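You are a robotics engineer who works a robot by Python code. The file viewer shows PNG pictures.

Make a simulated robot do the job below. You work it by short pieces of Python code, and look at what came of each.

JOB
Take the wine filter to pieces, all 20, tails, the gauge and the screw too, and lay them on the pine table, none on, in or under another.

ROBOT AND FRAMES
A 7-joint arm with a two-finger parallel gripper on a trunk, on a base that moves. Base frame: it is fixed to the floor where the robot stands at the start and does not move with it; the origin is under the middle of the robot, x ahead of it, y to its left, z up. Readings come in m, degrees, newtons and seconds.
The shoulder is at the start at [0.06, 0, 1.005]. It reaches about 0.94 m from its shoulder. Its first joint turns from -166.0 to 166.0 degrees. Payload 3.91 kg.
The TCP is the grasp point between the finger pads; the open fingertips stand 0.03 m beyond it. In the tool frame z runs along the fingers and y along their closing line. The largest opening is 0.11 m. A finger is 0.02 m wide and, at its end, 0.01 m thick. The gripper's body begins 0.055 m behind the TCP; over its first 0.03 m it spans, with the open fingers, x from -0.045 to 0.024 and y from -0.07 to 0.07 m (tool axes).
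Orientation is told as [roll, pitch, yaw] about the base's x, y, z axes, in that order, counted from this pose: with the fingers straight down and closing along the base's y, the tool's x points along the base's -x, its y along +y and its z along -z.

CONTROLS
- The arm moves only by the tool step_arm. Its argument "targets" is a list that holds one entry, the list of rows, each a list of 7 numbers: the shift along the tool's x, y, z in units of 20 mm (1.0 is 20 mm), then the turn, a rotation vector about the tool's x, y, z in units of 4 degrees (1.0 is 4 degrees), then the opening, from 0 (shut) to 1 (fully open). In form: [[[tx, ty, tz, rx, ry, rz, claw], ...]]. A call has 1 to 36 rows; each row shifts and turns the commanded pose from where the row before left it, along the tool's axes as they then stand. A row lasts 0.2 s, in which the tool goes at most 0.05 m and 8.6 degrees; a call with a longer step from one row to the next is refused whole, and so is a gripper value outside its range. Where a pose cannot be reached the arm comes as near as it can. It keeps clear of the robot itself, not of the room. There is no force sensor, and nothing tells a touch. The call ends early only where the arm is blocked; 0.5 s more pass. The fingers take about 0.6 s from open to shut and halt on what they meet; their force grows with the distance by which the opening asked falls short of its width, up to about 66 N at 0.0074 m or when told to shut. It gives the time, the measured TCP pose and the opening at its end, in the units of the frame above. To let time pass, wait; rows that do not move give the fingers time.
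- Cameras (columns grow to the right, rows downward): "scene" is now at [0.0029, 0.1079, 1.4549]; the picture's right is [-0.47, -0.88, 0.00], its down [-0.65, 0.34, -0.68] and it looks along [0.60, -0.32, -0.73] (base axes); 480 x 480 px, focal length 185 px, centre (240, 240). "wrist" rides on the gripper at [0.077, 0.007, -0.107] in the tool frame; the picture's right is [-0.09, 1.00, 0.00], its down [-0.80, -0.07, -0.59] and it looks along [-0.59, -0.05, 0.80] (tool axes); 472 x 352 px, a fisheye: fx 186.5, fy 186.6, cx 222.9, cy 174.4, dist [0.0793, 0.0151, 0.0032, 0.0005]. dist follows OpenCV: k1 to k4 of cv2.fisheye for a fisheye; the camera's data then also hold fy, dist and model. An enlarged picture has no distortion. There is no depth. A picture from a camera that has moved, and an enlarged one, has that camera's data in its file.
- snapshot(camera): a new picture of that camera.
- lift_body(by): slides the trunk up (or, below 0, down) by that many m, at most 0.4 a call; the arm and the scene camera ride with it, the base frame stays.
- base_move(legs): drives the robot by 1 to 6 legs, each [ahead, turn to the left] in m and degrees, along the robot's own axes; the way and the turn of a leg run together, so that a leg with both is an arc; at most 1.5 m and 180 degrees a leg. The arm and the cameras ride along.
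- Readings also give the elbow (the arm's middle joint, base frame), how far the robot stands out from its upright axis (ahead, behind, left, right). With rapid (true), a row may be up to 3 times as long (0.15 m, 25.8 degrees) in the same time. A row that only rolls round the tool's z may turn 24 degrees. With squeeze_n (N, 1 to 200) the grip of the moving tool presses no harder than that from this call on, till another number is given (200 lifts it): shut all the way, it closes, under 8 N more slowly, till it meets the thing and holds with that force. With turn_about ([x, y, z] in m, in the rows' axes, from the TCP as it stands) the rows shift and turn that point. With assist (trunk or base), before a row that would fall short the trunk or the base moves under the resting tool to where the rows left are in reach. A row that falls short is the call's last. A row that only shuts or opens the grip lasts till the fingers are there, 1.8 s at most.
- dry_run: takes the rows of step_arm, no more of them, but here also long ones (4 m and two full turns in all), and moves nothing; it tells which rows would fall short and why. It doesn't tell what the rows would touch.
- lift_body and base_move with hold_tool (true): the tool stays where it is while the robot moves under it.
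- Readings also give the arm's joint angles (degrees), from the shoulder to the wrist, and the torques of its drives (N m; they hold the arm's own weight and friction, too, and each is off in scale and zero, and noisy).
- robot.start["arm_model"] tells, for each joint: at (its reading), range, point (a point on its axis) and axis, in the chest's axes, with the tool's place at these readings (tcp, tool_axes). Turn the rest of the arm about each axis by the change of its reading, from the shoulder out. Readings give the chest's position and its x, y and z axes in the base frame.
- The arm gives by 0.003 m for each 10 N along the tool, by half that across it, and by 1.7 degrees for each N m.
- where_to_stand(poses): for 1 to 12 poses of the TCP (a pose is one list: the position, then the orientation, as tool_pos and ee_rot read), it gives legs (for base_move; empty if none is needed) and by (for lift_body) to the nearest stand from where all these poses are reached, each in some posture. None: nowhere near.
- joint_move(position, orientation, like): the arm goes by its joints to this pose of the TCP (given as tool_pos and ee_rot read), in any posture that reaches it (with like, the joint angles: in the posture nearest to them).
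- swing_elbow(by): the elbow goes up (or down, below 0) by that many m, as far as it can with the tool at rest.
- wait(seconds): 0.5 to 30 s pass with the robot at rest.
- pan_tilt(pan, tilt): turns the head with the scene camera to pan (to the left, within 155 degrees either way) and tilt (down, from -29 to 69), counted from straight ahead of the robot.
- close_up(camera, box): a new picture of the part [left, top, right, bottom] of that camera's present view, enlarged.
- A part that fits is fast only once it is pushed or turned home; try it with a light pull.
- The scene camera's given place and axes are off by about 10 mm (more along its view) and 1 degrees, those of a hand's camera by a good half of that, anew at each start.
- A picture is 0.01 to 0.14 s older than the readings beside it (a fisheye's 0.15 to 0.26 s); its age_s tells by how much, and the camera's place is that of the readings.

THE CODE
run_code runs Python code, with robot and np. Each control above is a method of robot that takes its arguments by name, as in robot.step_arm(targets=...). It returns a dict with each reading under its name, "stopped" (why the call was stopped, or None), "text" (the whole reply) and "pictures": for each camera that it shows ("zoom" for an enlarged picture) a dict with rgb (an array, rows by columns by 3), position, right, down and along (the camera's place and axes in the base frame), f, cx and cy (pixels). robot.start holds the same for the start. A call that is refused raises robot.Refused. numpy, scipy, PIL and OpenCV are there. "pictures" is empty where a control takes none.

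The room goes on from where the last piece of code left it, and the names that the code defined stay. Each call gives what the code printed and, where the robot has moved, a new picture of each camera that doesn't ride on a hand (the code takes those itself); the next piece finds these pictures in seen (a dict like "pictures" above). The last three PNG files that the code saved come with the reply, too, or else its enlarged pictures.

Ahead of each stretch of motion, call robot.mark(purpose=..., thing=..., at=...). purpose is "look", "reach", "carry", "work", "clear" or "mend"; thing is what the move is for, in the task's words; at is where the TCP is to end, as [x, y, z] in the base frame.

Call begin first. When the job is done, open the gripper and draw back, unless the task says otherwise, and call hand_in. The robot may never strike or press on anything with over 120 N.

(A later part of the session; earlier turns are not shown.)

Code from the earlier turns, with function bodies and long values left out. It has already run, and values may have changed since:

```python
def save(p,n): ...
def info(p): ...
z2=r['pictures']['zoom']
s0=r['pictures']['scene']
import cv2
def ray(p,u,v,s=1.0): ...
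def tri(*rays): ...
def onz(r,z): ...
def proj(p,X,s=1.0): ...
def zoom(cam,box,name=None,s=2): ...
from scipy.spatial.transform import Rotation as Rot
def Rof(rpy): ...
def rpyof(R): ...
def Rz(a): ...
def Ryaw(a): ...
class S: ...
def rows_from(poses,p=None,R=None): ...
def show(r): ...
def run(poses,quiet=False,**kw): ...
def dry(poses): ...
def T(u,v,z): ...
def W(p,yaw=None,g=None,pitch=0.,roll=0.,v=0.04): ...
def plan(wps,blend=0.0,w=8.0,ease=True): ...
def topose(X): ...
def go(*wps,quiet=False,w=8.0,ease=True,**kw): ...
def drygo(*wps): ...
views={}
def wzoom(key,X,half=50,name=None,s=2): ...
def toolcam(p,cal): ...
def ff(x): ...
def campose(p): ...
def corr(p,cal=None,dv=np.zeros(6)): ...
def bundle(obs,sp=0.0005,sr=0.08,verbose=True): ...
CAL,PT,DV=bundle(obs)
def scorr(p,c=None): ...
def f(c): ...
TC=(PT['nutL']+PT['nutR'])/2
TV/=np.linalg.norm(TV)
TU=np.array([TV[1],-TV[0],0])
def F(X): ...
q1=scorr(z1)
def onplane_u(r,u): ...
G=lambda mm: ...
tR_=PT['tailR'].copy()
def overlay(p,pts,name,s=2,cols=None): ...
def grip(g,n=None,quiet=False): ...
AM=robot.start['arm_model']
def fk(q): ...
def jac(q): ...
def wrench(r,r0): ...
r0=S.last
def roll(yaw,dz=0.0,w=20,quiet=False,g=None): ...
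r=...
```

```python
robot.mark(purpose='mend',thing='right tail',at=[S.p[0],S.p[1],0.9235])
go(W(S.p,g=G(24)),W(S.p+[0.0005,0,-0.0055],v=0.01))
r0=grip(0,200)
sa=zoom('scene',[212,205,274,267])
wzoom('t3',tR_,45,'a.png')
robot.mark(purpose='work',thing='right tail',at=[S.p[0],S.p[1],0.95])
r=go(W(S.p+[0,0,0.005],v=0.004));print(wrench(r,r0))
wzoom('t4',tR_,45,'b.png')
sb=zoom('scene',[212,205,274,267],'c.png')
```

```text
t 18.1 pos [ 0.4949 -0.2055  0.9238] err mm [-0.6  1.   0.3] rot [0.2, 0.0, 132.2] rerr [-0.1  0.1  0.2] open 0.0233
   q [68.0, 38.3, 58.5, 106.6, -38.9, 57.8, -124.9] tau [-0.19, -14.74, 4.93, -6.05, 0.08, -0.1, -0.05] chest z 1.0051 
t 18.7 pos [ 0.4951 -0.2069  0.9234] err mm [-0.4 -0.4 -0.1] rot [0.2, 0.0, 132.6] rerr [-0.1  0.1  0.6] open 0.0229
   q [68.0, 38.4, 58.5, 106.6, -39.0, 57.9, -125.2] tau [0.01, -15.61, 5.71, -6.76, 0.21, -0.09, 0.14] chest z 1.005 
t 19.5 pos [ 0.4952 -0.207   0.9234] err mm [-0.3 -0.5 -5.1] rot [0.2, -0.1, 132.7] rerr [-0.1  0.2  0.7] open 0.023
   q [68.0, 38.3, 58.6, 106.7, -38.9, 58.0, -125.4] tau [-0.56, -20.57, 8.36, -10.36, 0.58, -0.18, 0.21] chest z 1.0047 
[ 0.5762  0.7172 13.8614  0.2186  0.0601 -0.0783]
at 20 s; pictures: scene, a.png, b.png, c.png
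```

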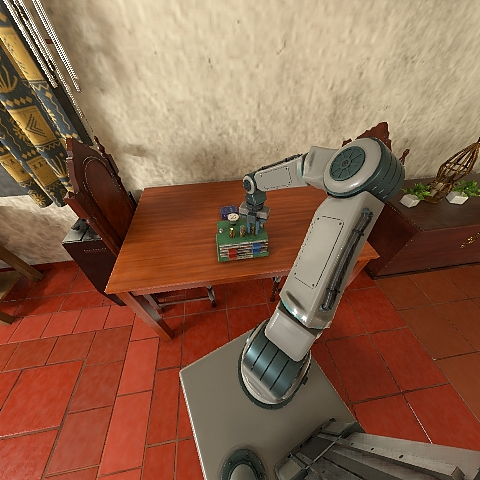

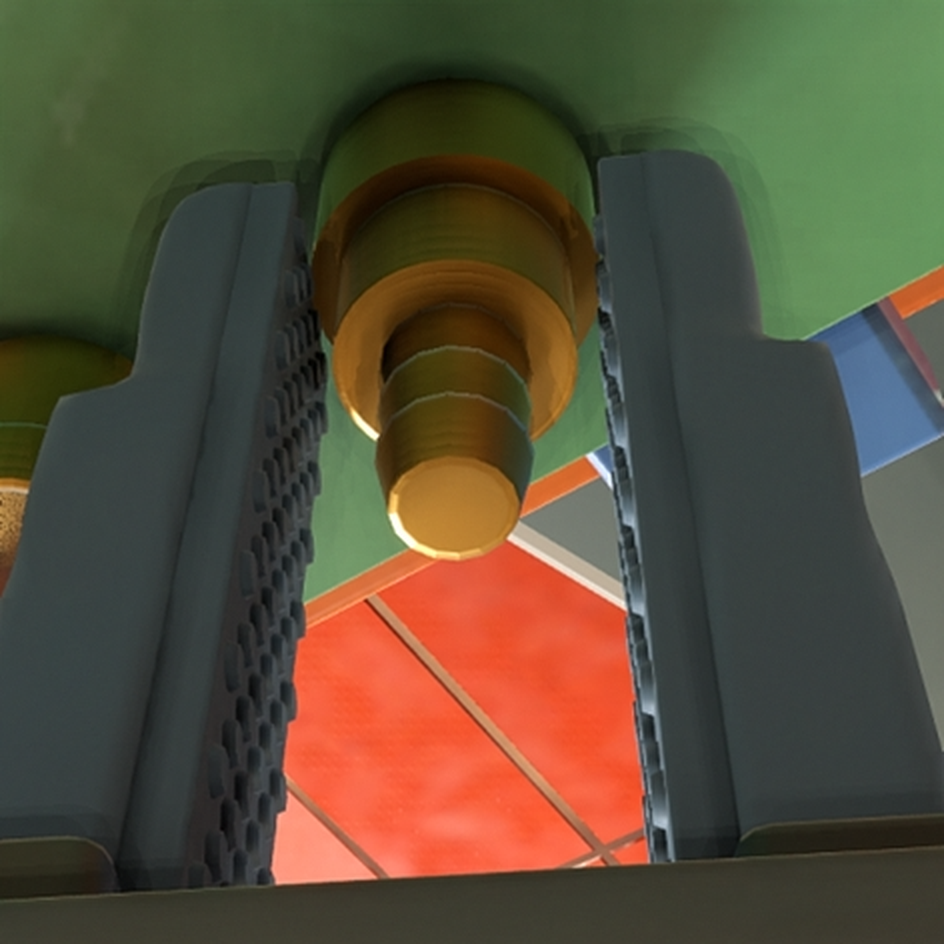

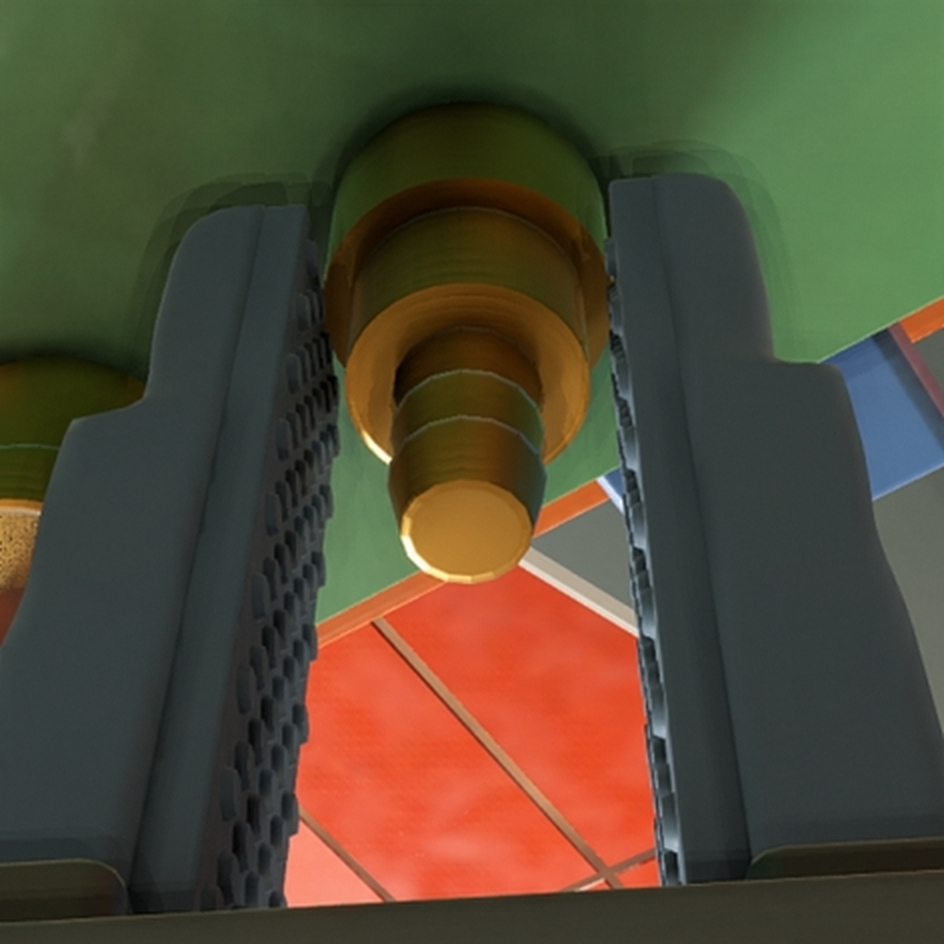

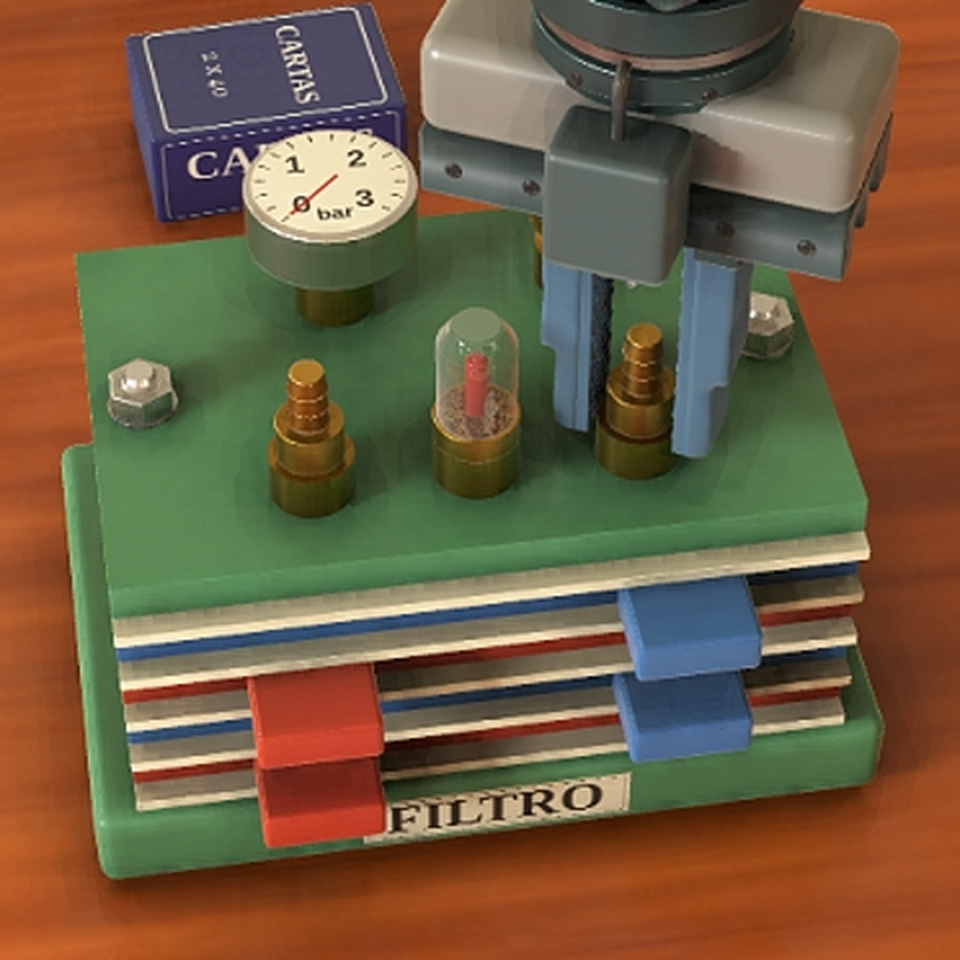

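```python
robot.mark(purpose='mend',thing='right tail',at=[S.p[0],S.p[1],0.9262])
go(W([S.p[0],S.p[1],0.9262],g=G(26),v=0.01))
r0=grip(0,200)
wzoom('t3',tR_,45,'a.png')
if r0['opening']<0.02:
    robot.mark(purpose='work',thing='right tail',at=[S.p[0],S.p[1],0.95])
    r=go(W(S.p+[0,0,0.005],v=0.004));print(wrench(r,r0))
    wzoom('t4',tR_,45,'b.png')
    sb=zoom('scene',[212,205,274,267],'c.png')
```

```text
t 20.4 pos [ 0.4957 -0.2041  0.9267] err mm [0.2 2.4 0.5] rot [0.1, 0.0, 132.1] rerr [-0.1  0.1  0.1] open 0.0255
   q [68.1, 38.1, 58.7, 106.5, -38.4, 58.1, -125.0] tau [0.43, -15.87, 4.85, -6.2, 0.03, -0.01, -0.01] chest z 1.0048 
t 21.0 pos [ 0.4955 -0.2056  0.9257] err mm [ 0.   0.9 -0.5] rot [0.2, -0.1, 132.0] rerr [-0.1  0.2  0. ] open 0.017
   q [68.1, 38.1, 58.6, 106.5, -38.5, 58.2, -125.0] tau [-1.0, -15.59, 5.42, -6.95, 0.06, -0.46, -0.02] chest z 1.0047 
t 21.9 pos [ 0.4964 -0.2063  0.9314] err mm [0.9 0.2 0.2] rot [0.2, -0.1, 132.0] rerr [-0.1  0.2  0. ] open 0.017
   q [68.4, 37.8, 59.0, 106.1, -38.0, 58.8, -125.4] tau [0.37, -16.36, 5.62, -6.91, -0.01, -0.32, -0.06] chest z 1.0048 
[-2.3109 -0.9606  2.0538  0.1205 -0.3192  0.0387]
at 22 s; pictures: scene, a.png, b.png, c.png
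```

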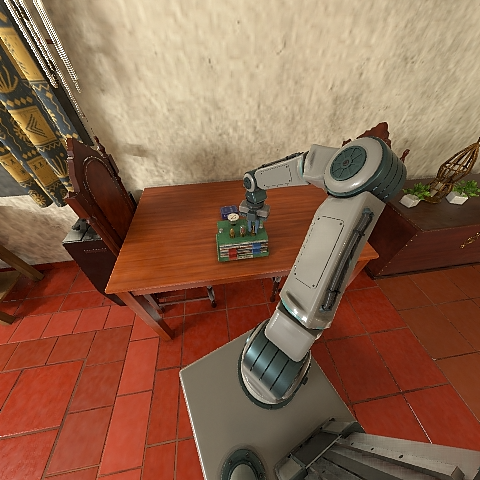

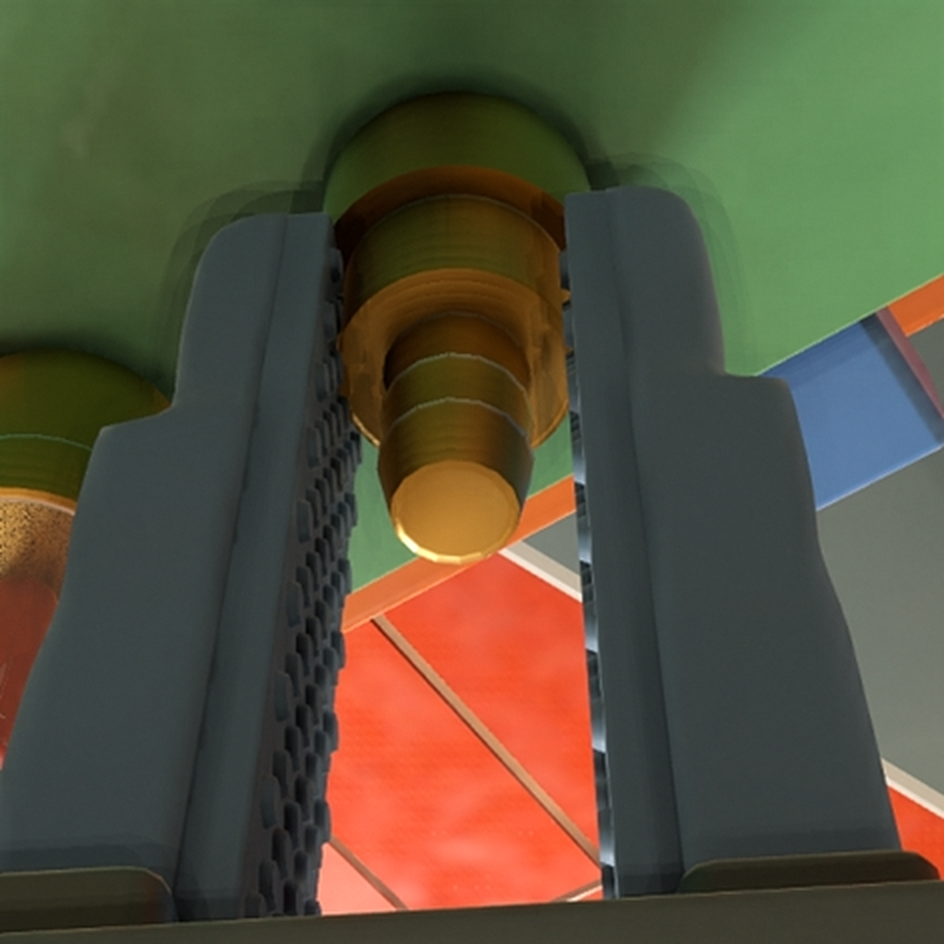

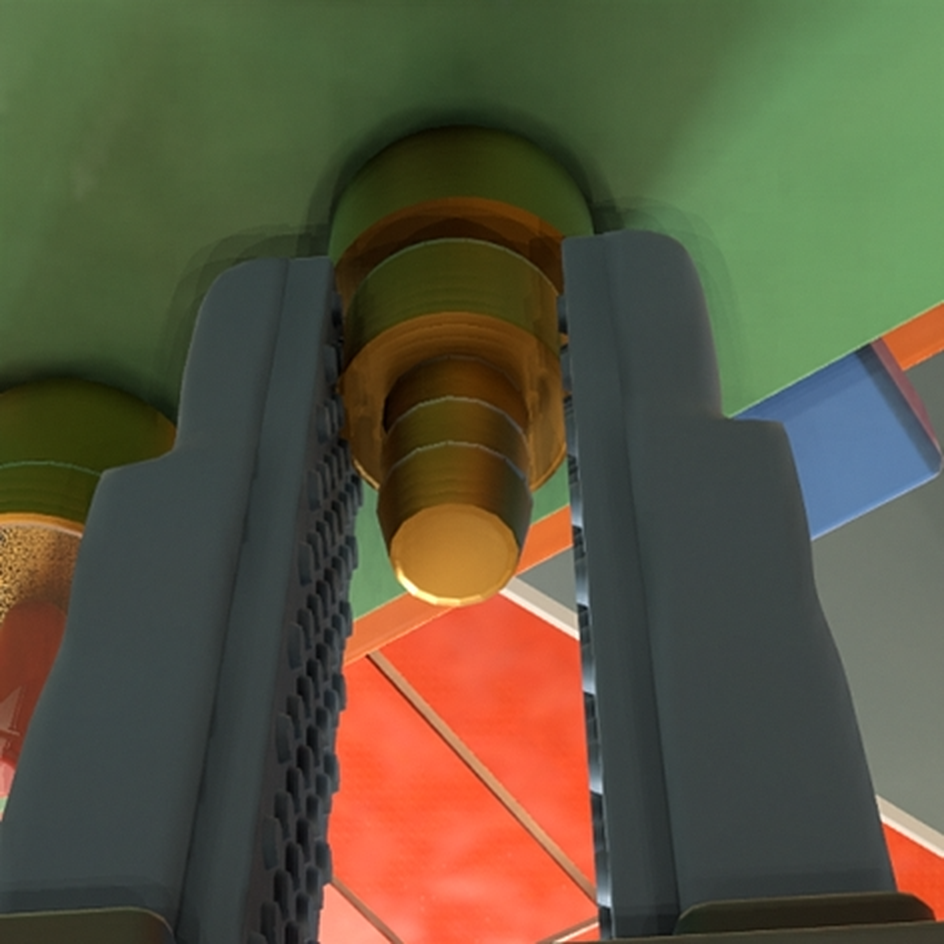

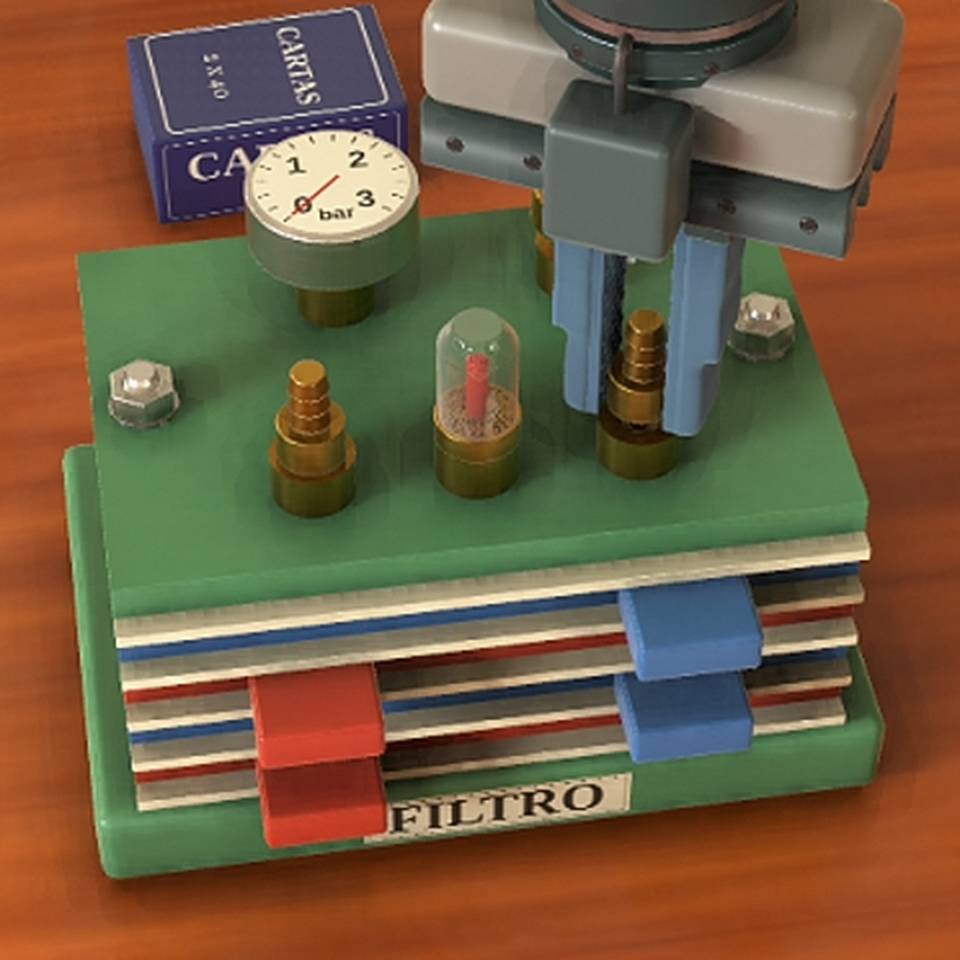

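```python
robot.mark(purpose='carry',thing='right tail',at=list(T(0.15,-0.09,0.81)))
r=go(W(S.p+[0,0,0.012],v=0.008),W(S.p+[0,0,0.06],v=0.025));print(wrench(r,r0))
wzoom('t4',S.p+[0,0,-0.04],60,'b.png')
sb=zoom('scene',[238,208,268,238],'c.png')
```

```text
t 23.3 pos [ 0.4966 -0.2041  0.9911] err mm [ 1.1  2.4 -0.1] rot [0.1, 0.0, 132.0] rerr [-0.1  0.1  0. ] open 0.017
   q [71.0, 33.4, 63.1, 101.8, -32.6, 65.7, -129.4] tau [0.56, -15.09, 5.11, -7.59, 0.05, 0.1, -0.09] chest z 1.0047 
[-2.3412 -2.0307  2.4263  0.3954  0.0632  0.0656]
at 23 s; pictures: scene, b.png, c.png
```

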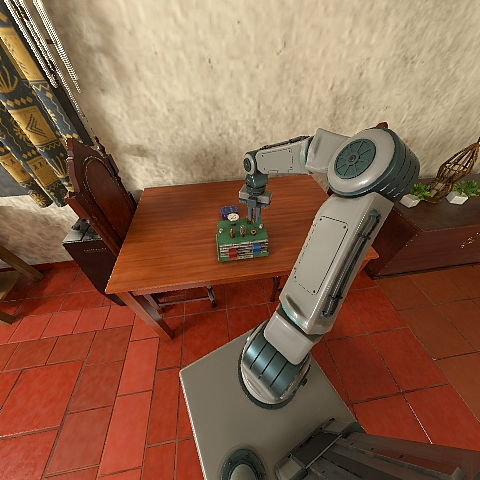

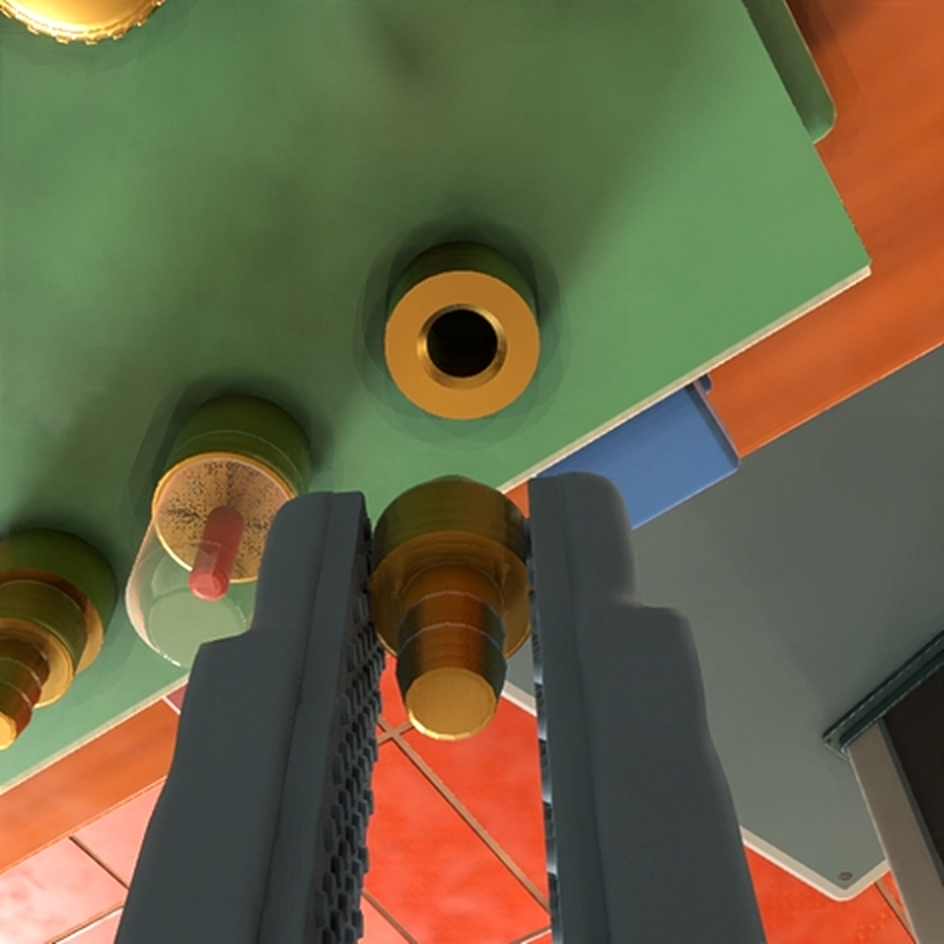

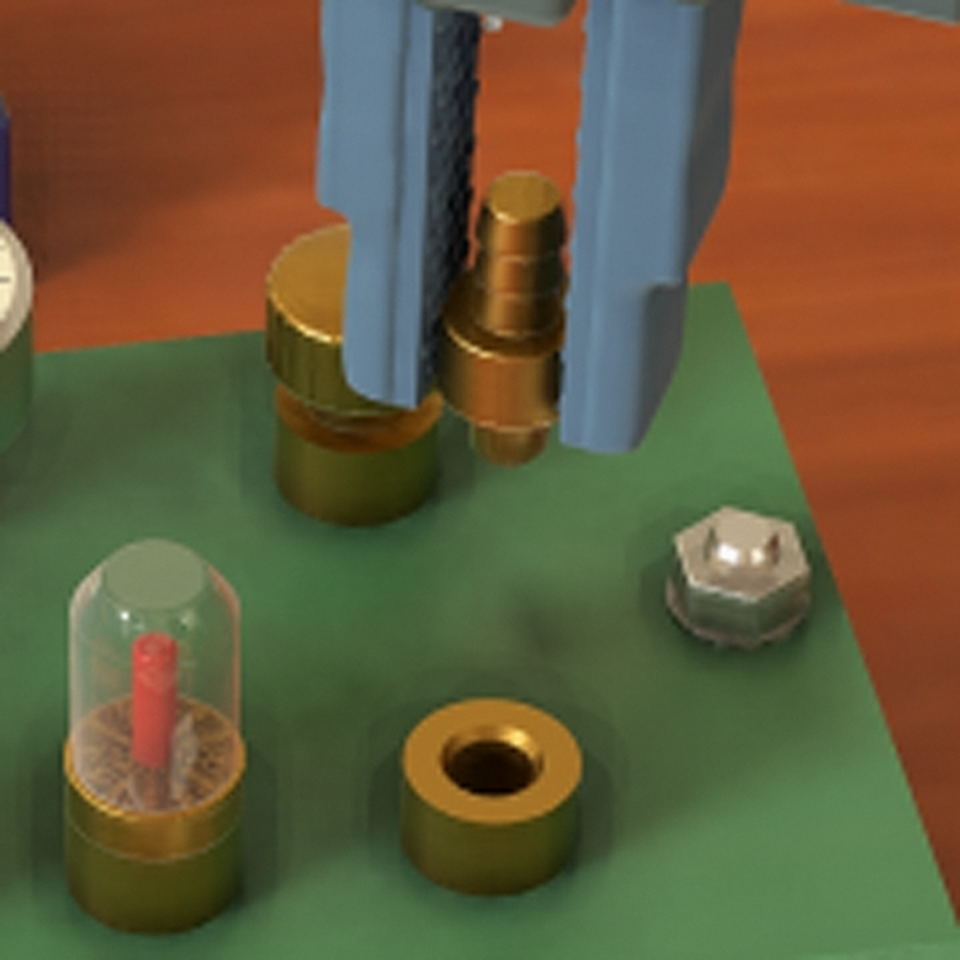

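```python
def on_axis(r,xy,rad=0.0):
    # height at which the ray passes the near rim of a vertical circle
    o,d=r;h=d[:2]/np.linalg.norm(d[:2]);t=((np.array(xy)-o[:2])@h-rad)/np.linalg.norm(d[:2]);return o+d*t
qs=scorr(sb);xy=np.array(S.last['tool_pos'][:2])
print('top',on_axis(ray(qs,524,196,2),xy),'collar bottom',on_axis(ray(qs,508,428,2),xy,0.009),'stub',on_axis(ray(qs,508,465,2),xy,0.0045))
print('boss top',on_axis(ray(qs,493,761,2),PT['tailR'][:2]))
def projN(p,X):
    v=X-p['position'];x,y,z=v@p['right'],v@p['down'],v@p['along']
    if p.get('model')=='fisheye':
        rr=np.hypot(x,y);t=np.arctan2(rr,z);k=p['dist'];td=t*(1+k[0]*t**2+k[1]*t**4+k[2]*t**6+k[3]*t**8)
        return p['cx']+p['f']*td*x/rr,p['cy']+p['fy']*td*y/rr
    return p['cx']+p['f']*x/z,p['cy']+p['f']*y/z
def ortho(p,u0,u1,v0,v1,z,res=0.001):
    us=np.arange(u1,u0,-res);vs=np.arange(v1,v0,-res)
    U,V=np.meshgrid(us,vs,indexing='ij');X=TC+U[...,None]*TU+V[...,None]*TV+np.array([0,0,z])
    a,b=projN(p,X)
    return cv2.remap(p['rgb'],a.astype('f4'),b.astype('f4'),cv2.INTER_CUBIC)
va=corr(views['v1'],CAL,DV['v1']);vb=corr(views['v2'],CAL,DV['v2']);vc=corr(views['v3'],CAL,DV['v3']);v0=corr(z2,CAL,DV['v0'])
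# table front edge in the views
def uplane(q,uv,z): return F(onz(ray(q,*uv,2),z))
for z in (0.75,0.755,0.76,0.765):
    print(z,[np.round(uplane(q,uv,z)[:2],4) for q,uv in [(va,(138,0)),(va,(0,266)),(vb,(0,395)),(vb,(312,944)),(vc,(0,735)),(vc,(944,817)),(v0,(775,0)),(v0,(944,47))]])
print('box corner',tri(ray(va,703,661,2),ray(q1,160,221,2)))
```

```text
top [ 0.4949 -0.2067  0.9886] collar bottom [ 0.4876 -0.2015  0.9585] stub [ 0.4913 -0.2041  0.9484]
boss top [ 0.4953 -0.2067  0.8911]
0.75 [array([-0.1646,  0.0709]), array([-0.1565, -0.0195]), array([-0.157 ,  0.0879]), array([-0.1609, -0.2268]), array([-0.1566,  0.2968]), array([-0.1564, -0.2712]), array([-0.1557,  0.0577]), array([-0.1549,  0.116 ])]
0.755 [array([-0.1644,  0.07  ]), array([-0.1565, -0.0193]), array([-0.1553,  0.0871]), array([-0.1591, -0.2237]), array([-0.1539,  0.292 ]), array([-0.1537, -0.268 ]), array([-0.1568,  0.0554]), array([-0.156 ,  0.1131])]
0.76 [array([-0.1642,  0.069 ]), array([-0.1564, -0.0192]), array([-0.1536,  0.0862]), array([-0.1574, -0.2205]), array([-0.1512,  0.2872]), array([-0.1511, -0.2648]), array([-0.1579,  0.0531]), array([-0.1572,  0.1102])]
0.765 [array([-0.164 ,  0.0681]), array([-0.1563, -0.0191]), array([-0.152 ,  0.0853]), array([-0.1557, -0.2174]), array([-0.1486,  0.2823]), array([-0.1484, -0.2616]), array([-0.1591,  0.0507]), array([-0.1583,  0.1073])]
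box corner (array([ 0.7897, -0.1761,  0.7552]), array([0.0005, 0.0005]))
at 23 s; pictures: none, as the robot has not moved
```

```python
wp=[W(T(0.15,-0.10,0.98),140),W(T(0.175,-0.105,0.90),145),W(T(0.175,-0.105,0.812),145)]
r=drygo(*wp)
if 'every row' in r['text']:
    robot.mark(purpose='carry',thing='right tail',at=list(T(0.175,-0.105,0.796)))
    r0=go(*wp,W(T(0.175,-0.105,0.802),v=0.008))
    r=go(W(T(0.175,-0.105,0.7965),v=0.004));print(wrench(r,r0))
    wzoom('t4',S.p+[0,0,-0.04],60,'b.png')
    c=proj(scorr(s0),S.p+[0,0,-0.03]);sb=zoom('scene',[c[0]-15,c[1]-15,c[0]+15,c[1]+15],'c.png')
```

```text
every row is in reach
t 26.0 pos [ 0.6805 -0.3287  0.8006] err mm [-0.2  2.6 -1.4] rot [0.1, -0.1, 144.8] rerr [-0.   0.1 -0.2] open 0.017
   q [44.2, 75.6, 49.6, 45.1, -50.0, 74.5, -154.9] tau [0.41, -26.56, 4.48, -5.29, -0.02, 0.05, -0.03] chest z 1.0069 
t 26.7 pos [ 0.6807 -0.3291  0.8005] err mm [0.  2.2 4. ] rot [-0.2, 0.0, 144.8] rerr [ 0.2 -0.1 -0.2] open 0.017
   q [44.2, 75.8, 49.6, 44.8, -49.9, 74.4, -155.1] tau [-0.16, -20.11, 2.96, -3.77, -0.19, -0.18, -0.02] chest z 1.0071 
[ 1.925  -0.3847 -9.4169 -0.1194  0.1783 -0.0089]
at 27 s; pictures: scene, b.png, c.png
```

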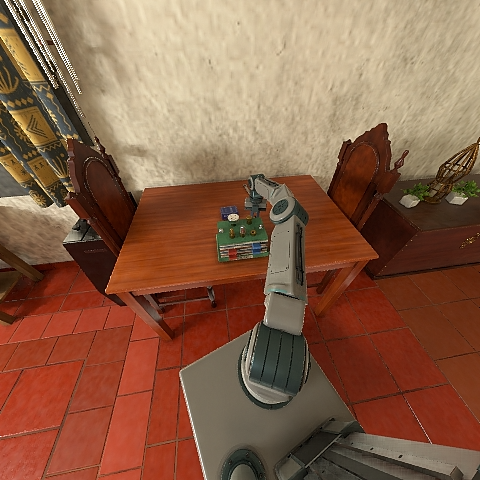

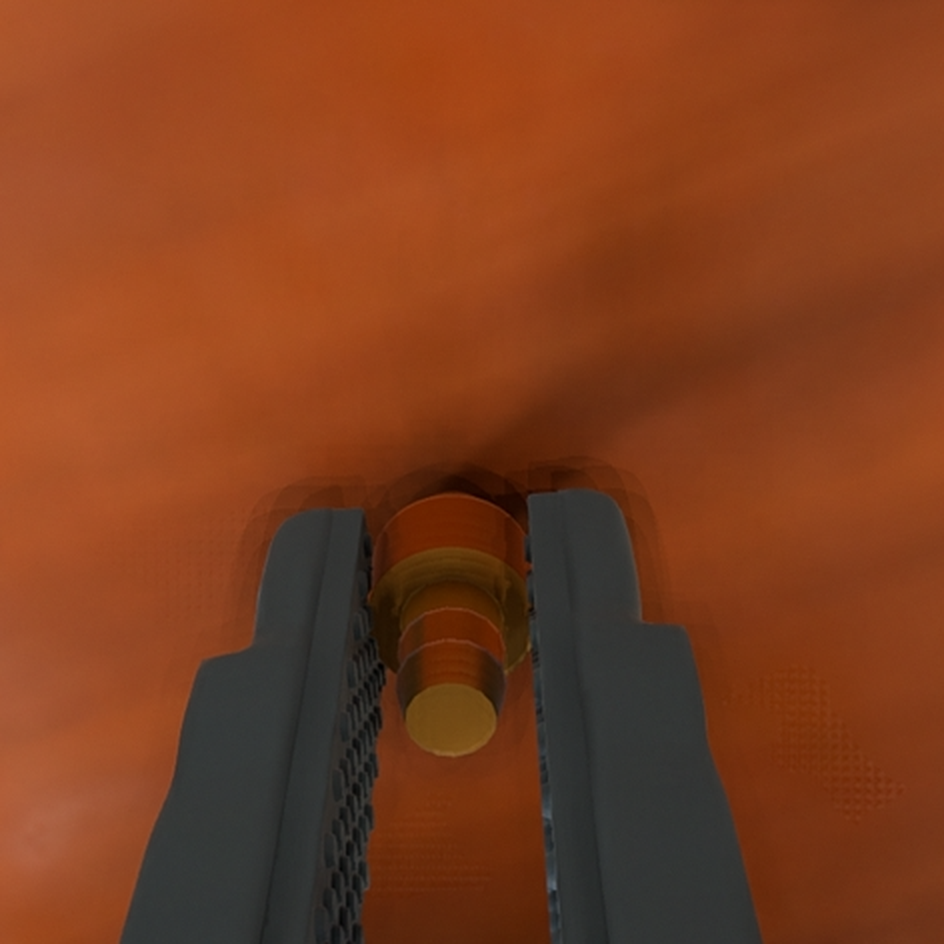

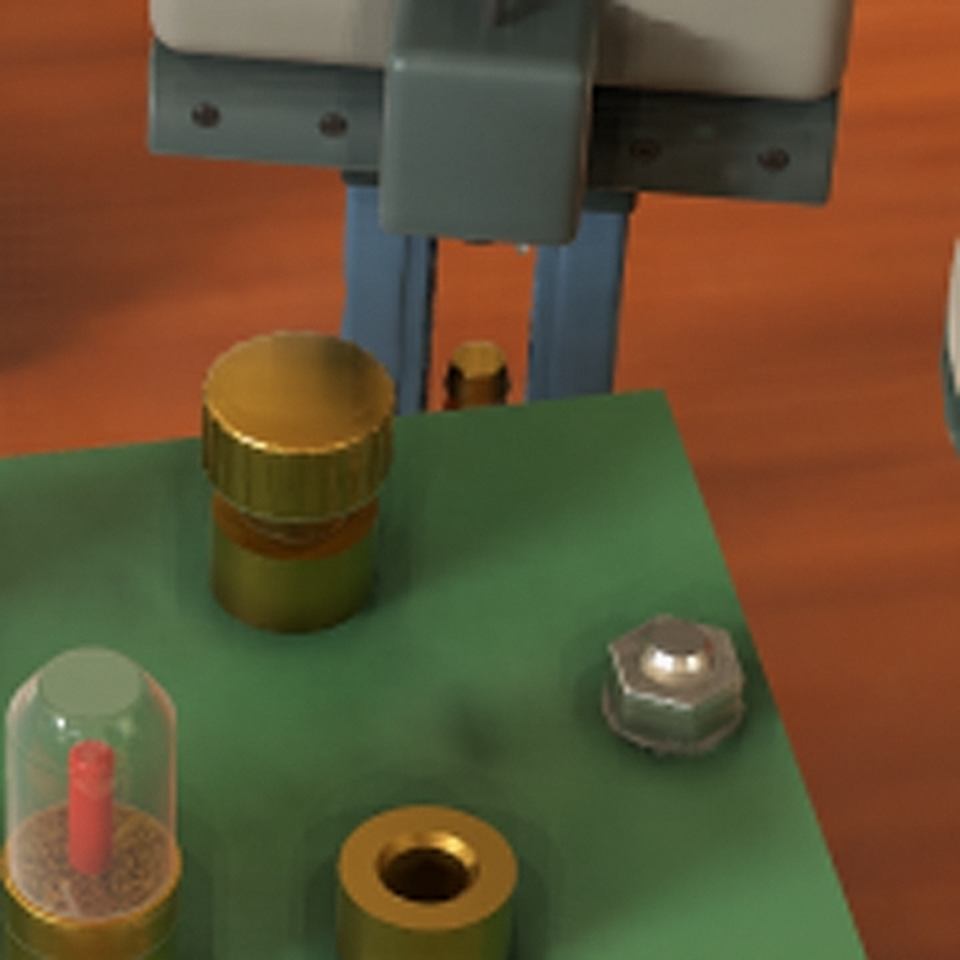

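```python
ZT=0.7575
robot.mark(purpose='clear',thing='right tail',at=list(S.p+[0,0,0.1]))
go(W([S.p[0],S.p[1],0.8012],v=0.01),quiet=True)
grip(G(30),quiet=True)
placed={'tailR':T(0.175,-0.105,ZT)}
tL=PT['tailL'].copy();BIAS=np.array([0.0005,0.0012,0])
robot.mark(purpose='reach',thing='left tail',at=[tL[0],tL[1],0.926])
go(W(S.p+[0,0,0.05],v=0.025),W(T(0.15,-0.09,0.975),145,G(27)),W(np.r_[tL[:2],0.985]-BIAS,145),W(np.r_[tL[:2],0.958]-BIAS,v=0.025))
p=wzoom('t1',tL,45); overlay(corr(p),[tL],'a.png')
wzoom('t2',placed['tailR']+[0,0,0.02],40,'b.png')
c=proj(scorr(s0),placed['tailR']+[0,0,0.02]);sb=zoom('scene',[c[0]-15,c[1]-15,c[0]+15,c[1]+15],'c.png')
```

```text
t 31.3 pos [ 0.5243 -0.1181  0.9577] err mm [-0.7  1.7 -0.3] rot [0.0, 0.0, 144.8] rerr [ 0.   0.  -0.2] open 0.0268
   q [60.2, 36.6, 63.3, 105.2, -37.3, 62.0, -127.4] tau [0.04, -14.46, 4.94, -7.02, -0.05, 0.0, -0.1] chest z 1.0055
at 31 s; pictures: scene, a.png, b.png, c.png
```

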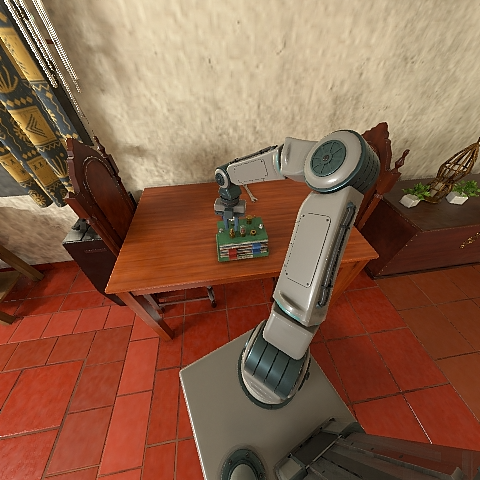

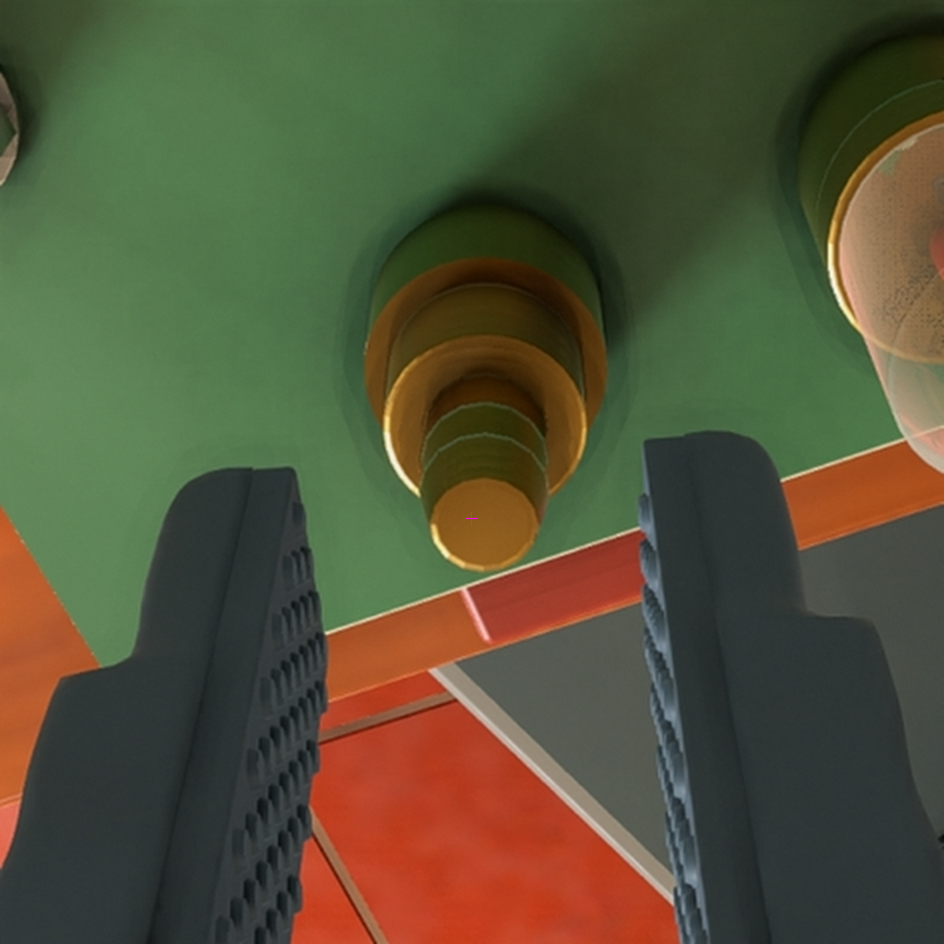

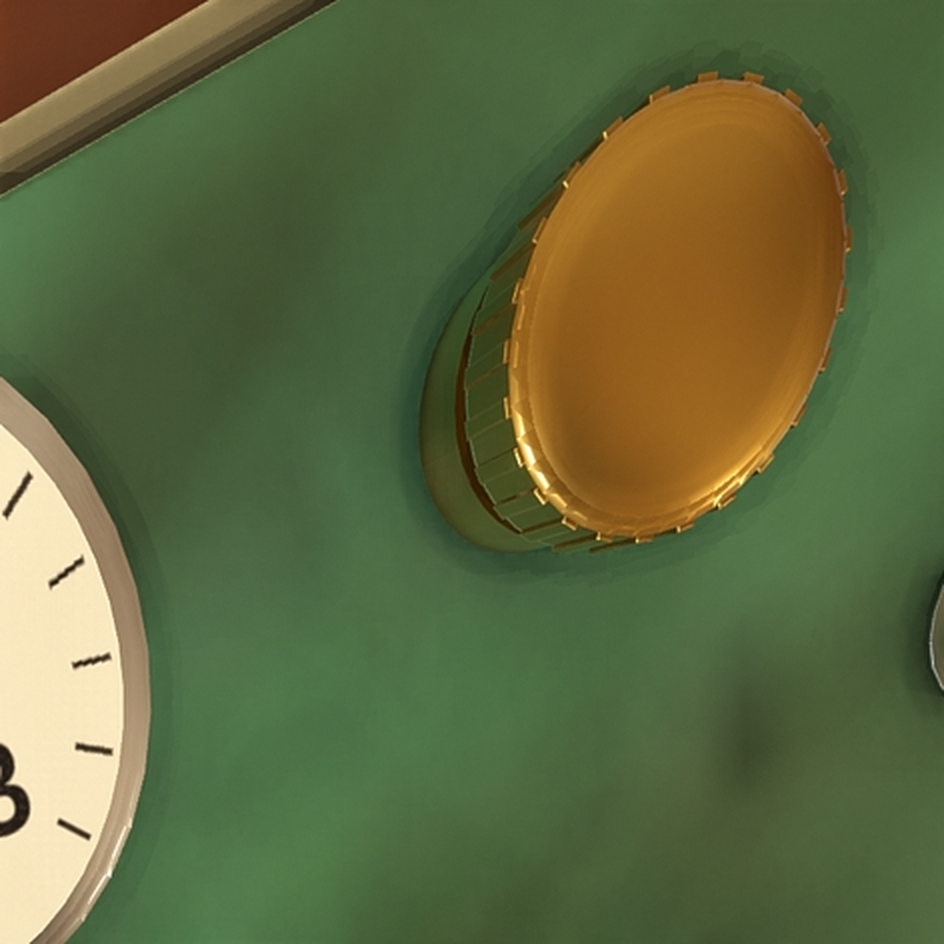

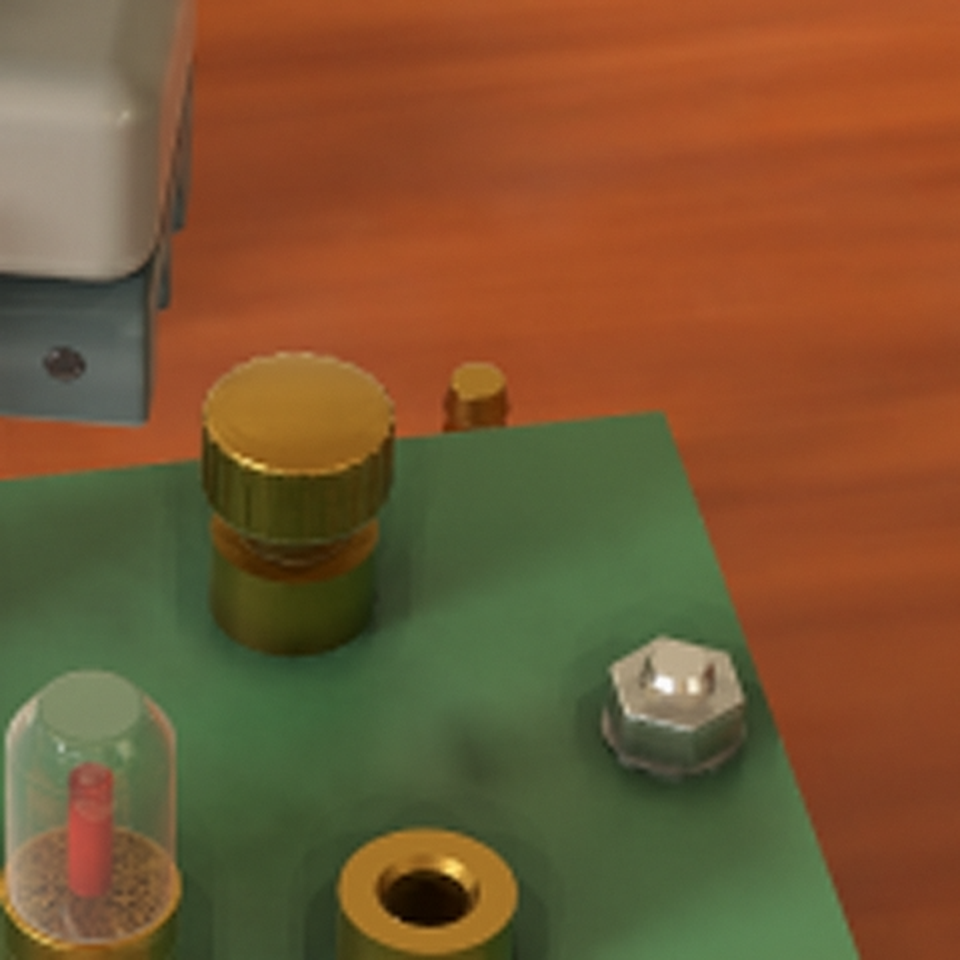

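```python
def offs(p,uv,z):
    q=corr(p);X=onz(ray(q,*uv,2),z);tp,_=campose(p);tp=0.5*(tp+p['tp']);d=X-tp;d[2]=0;return d,X
d,X=offs(views['t1'],(486,525),0.9222);print(d,X)
go(W(np.r_[S.p[:2]+d[:2],0.9264],v=0.02),quiet=True)
r0=grip(0)
wzoom('t3',tL,45,'a.png')
if r0['opening']<0.02:
    robot.mark(purpose='work',thing='left tail',at=[S.p[0],S.p[1],0.95])
    r=go(W(S.p+[0,0,0.006],v=0.004));print(wrench(r,r0))
    sb=zoom('scene',[212,205,274,267],'c.png')
```

```text
[-0.0001 -0.0007  0.    ] [ 0.5241 -0.1192  0.9222]
t 32.9 pos [ 0.5249 -0.1194  0.9269] err mm [0.  1.1 0.5] rot [-0.1, 0.0, 144.9] rerr [ 0.1 -0.1 -0.1] open 0.0171
   q [58.5, 38.9, 60.5, 107.0, -39.9, 58.4, -125.7] tau [-0.03, -14.86, 4.7, -6.61, -0.17, 0.13, 0.02] chest z 1.0055 
t 33.8 pos [ 0.5255 -0.1193  0.9315] err mm [ 0.6  1.2 -0.9] rot [0.0, -0.1, 144.8] rerr [ 0.1  0.1 -0.2] open 0.0171
   q [58.6, 38.6, 60.9, 106.4, -39.4, 59.3, -126.2] tau [0.62, -16.04, 5.35, -7.72, -0.25, -0.22, -0.09] chest z 1.0056 
[ 0.6349 -1.0557  3.0306  0.2749 -0.1971  0.1055]
at 34 s; pictures: scene, a.png, c.png
```

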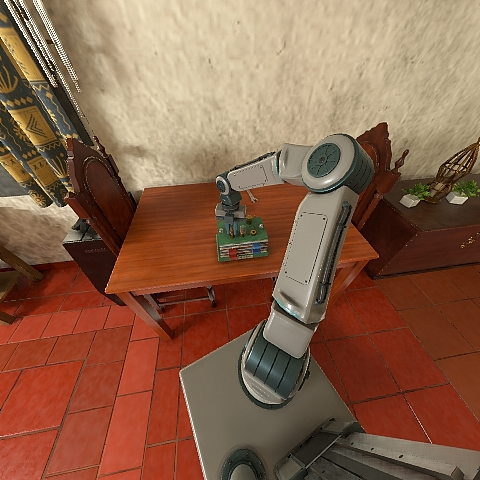

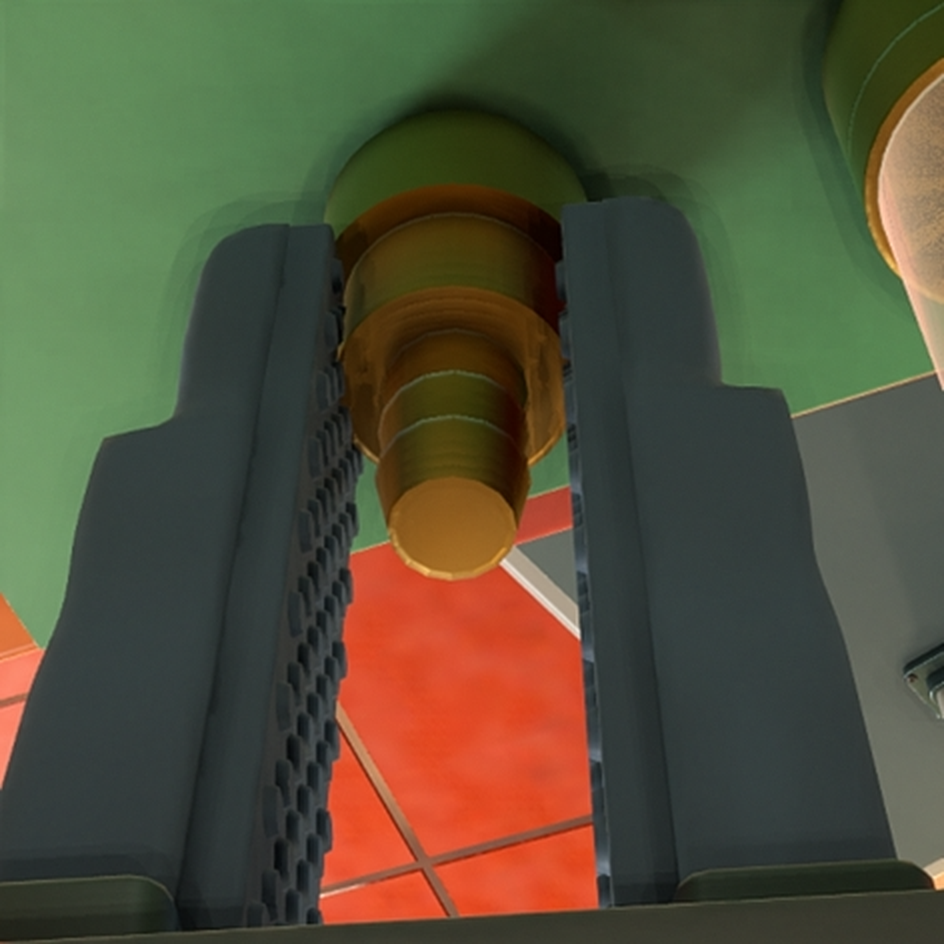

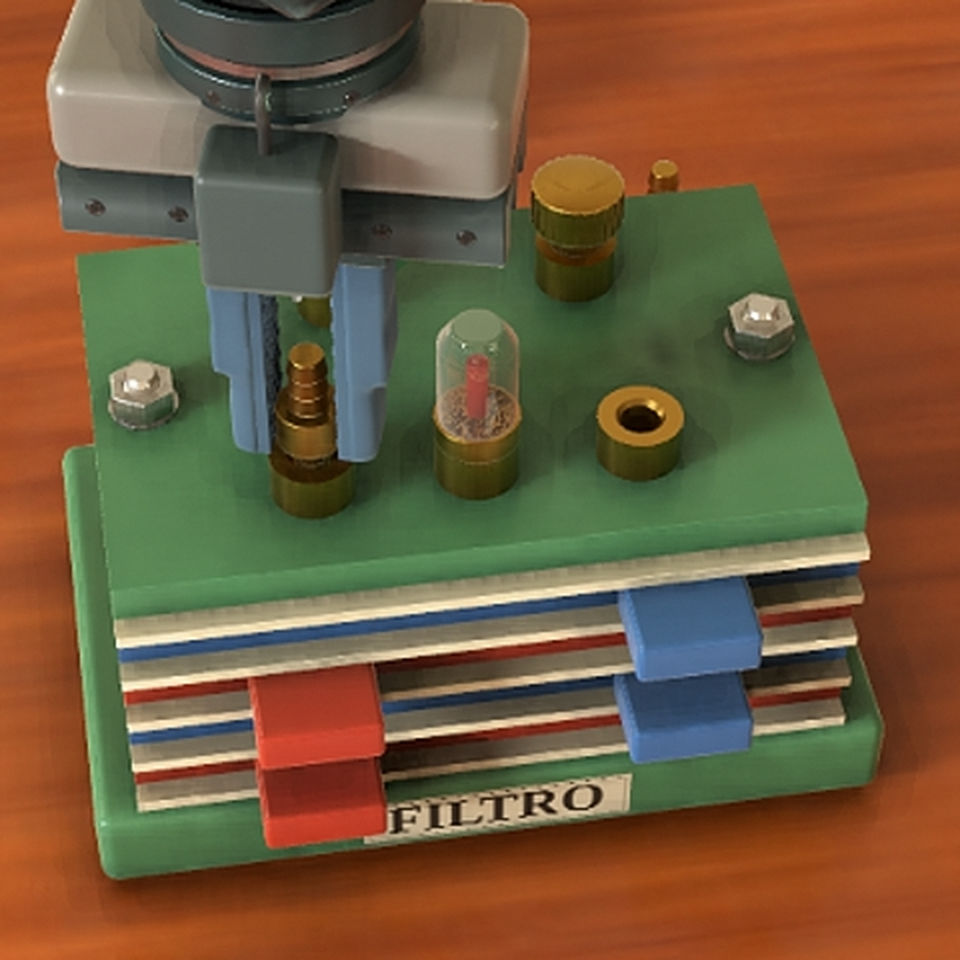

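```python
def put_small(name,u,v,zt,yaw,gopen,zc=0.985):
    robot.mark(purpose='carry',thing=name,at=list(T(u,v,zt)))
    p0=S.p.copy()
    r0=go(W(p0+[0,0,0.012],v=0.01),W([p0[0],p0[1],zc],v=0.03),W(T(u-0.025,v,zc-0.005),yaw),W(T(u,v,0.91)),W(T(u,v,zt+0.016)),W(T(u,v,zt+0.005),v=0.008),quiet=True)
    for i in range(6):
        r=go(W(T(u,v,zt-0.0005-0.002*i),v=0.005),quiet=True)
        ez=r['tool_pos'][2]-S.p[2]-(r0['tool_pos'][2]-zt-0.005);fz=wrench(r,r0)[2]
        print('z',S.p[2],'ez',round(ez*1000,1),'fz',round(fz,1))
        if fz<-2.0 or ez>0.0018: break
    return r
put_small('left tail',0.175,0.115,0.8005,150,30)
show(S.last)
wzoom('t4',S.p+[0,0,-0.04],60,'b.png')
```

```text
z 0.8 ez 2.2 fz -5.4
t 37.9 pos [ 0.7504 -0.122   0.8026] err mm [-1.   1.   2.6] rot [0.0, 0.1, 149.7] rerr [-0.1 -0.1 -0.3] open 0.0171
   q [26.3, 75.3, 49.3, 45.4, -49.7, 74.2, -141.9] tau [-0.22, -23.28, 3.78, -5.04, -0.07, -0.18, -0.08] chest z 1.0038
at 38 s; pictures: scene, b.png
```

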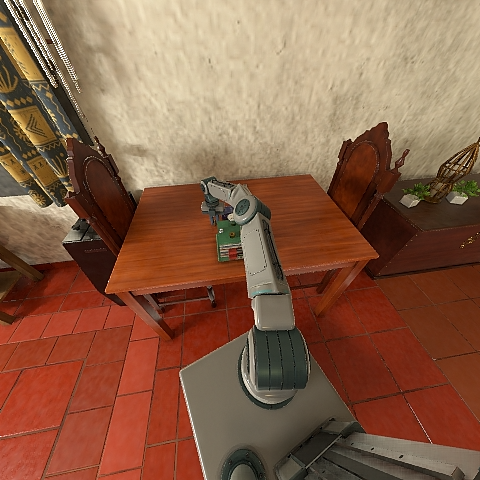

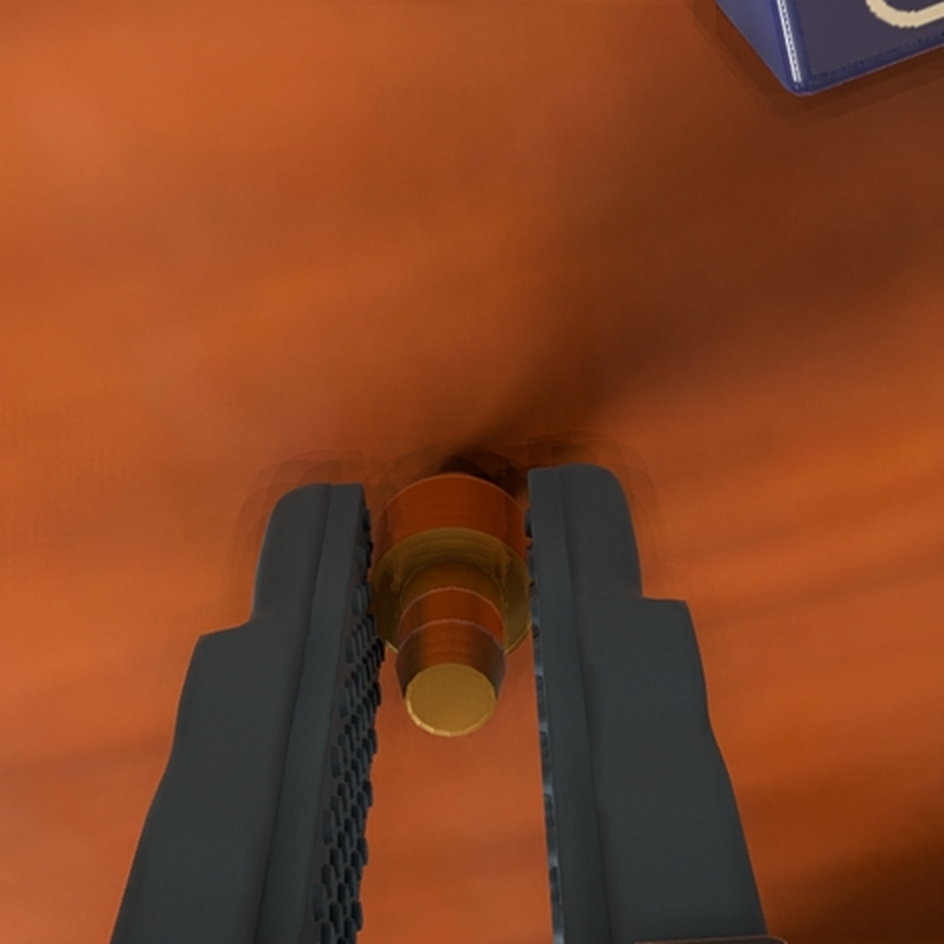

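```python
def release(name,gopen):
    robot.mark(purpose='clear',thing=name,at=list(S.p+[0,0,0.06]))
    grip(G(gopen),quiet=True)
release('left tail',32); placed['tailL']=T(0.175,0.115,ZT)
gl=(PT['tailL']+PT['tailR'])/2+[-0.0007,-0.0003,0];gl[2]=0.9325
robot.mark(purpose='reach',thing='sight glass',at=[gl[0],gl[1],0.927])
go(W(S.p+[0,0,0.05],v=0.025),W(T(0.15,0.10,0.98),145,G(33)),W(np.r_[gl[:2],0.99]-BIAS,145),W(np.r_[gl[:2],0.968]-BIAS,v=0.025))
p=wzoom('t1',gl,45); overlay(corr(p),[gl],'a.png')
sb=zoom('scene',[200,190,280,270],'c.png')
```

```text
t 41.5 pos [ 0.5103 -0.1619  0.9675] err mm [ 0.9  1.9 -0.5] rot [0.0, -0.2, 144.8] rerr [ 0.1  0.2 -0.2] open 0.0321
   q [66.7, 36.4, 64.8, 104.6, -36.7, 63.4, -133.3] tau [-0.24, -14.22, 4.91, -7.13, -0.06, 0.1, -0.02] chest z 1.0043
at 42 s; pictures: scene, a.png, c.png
```

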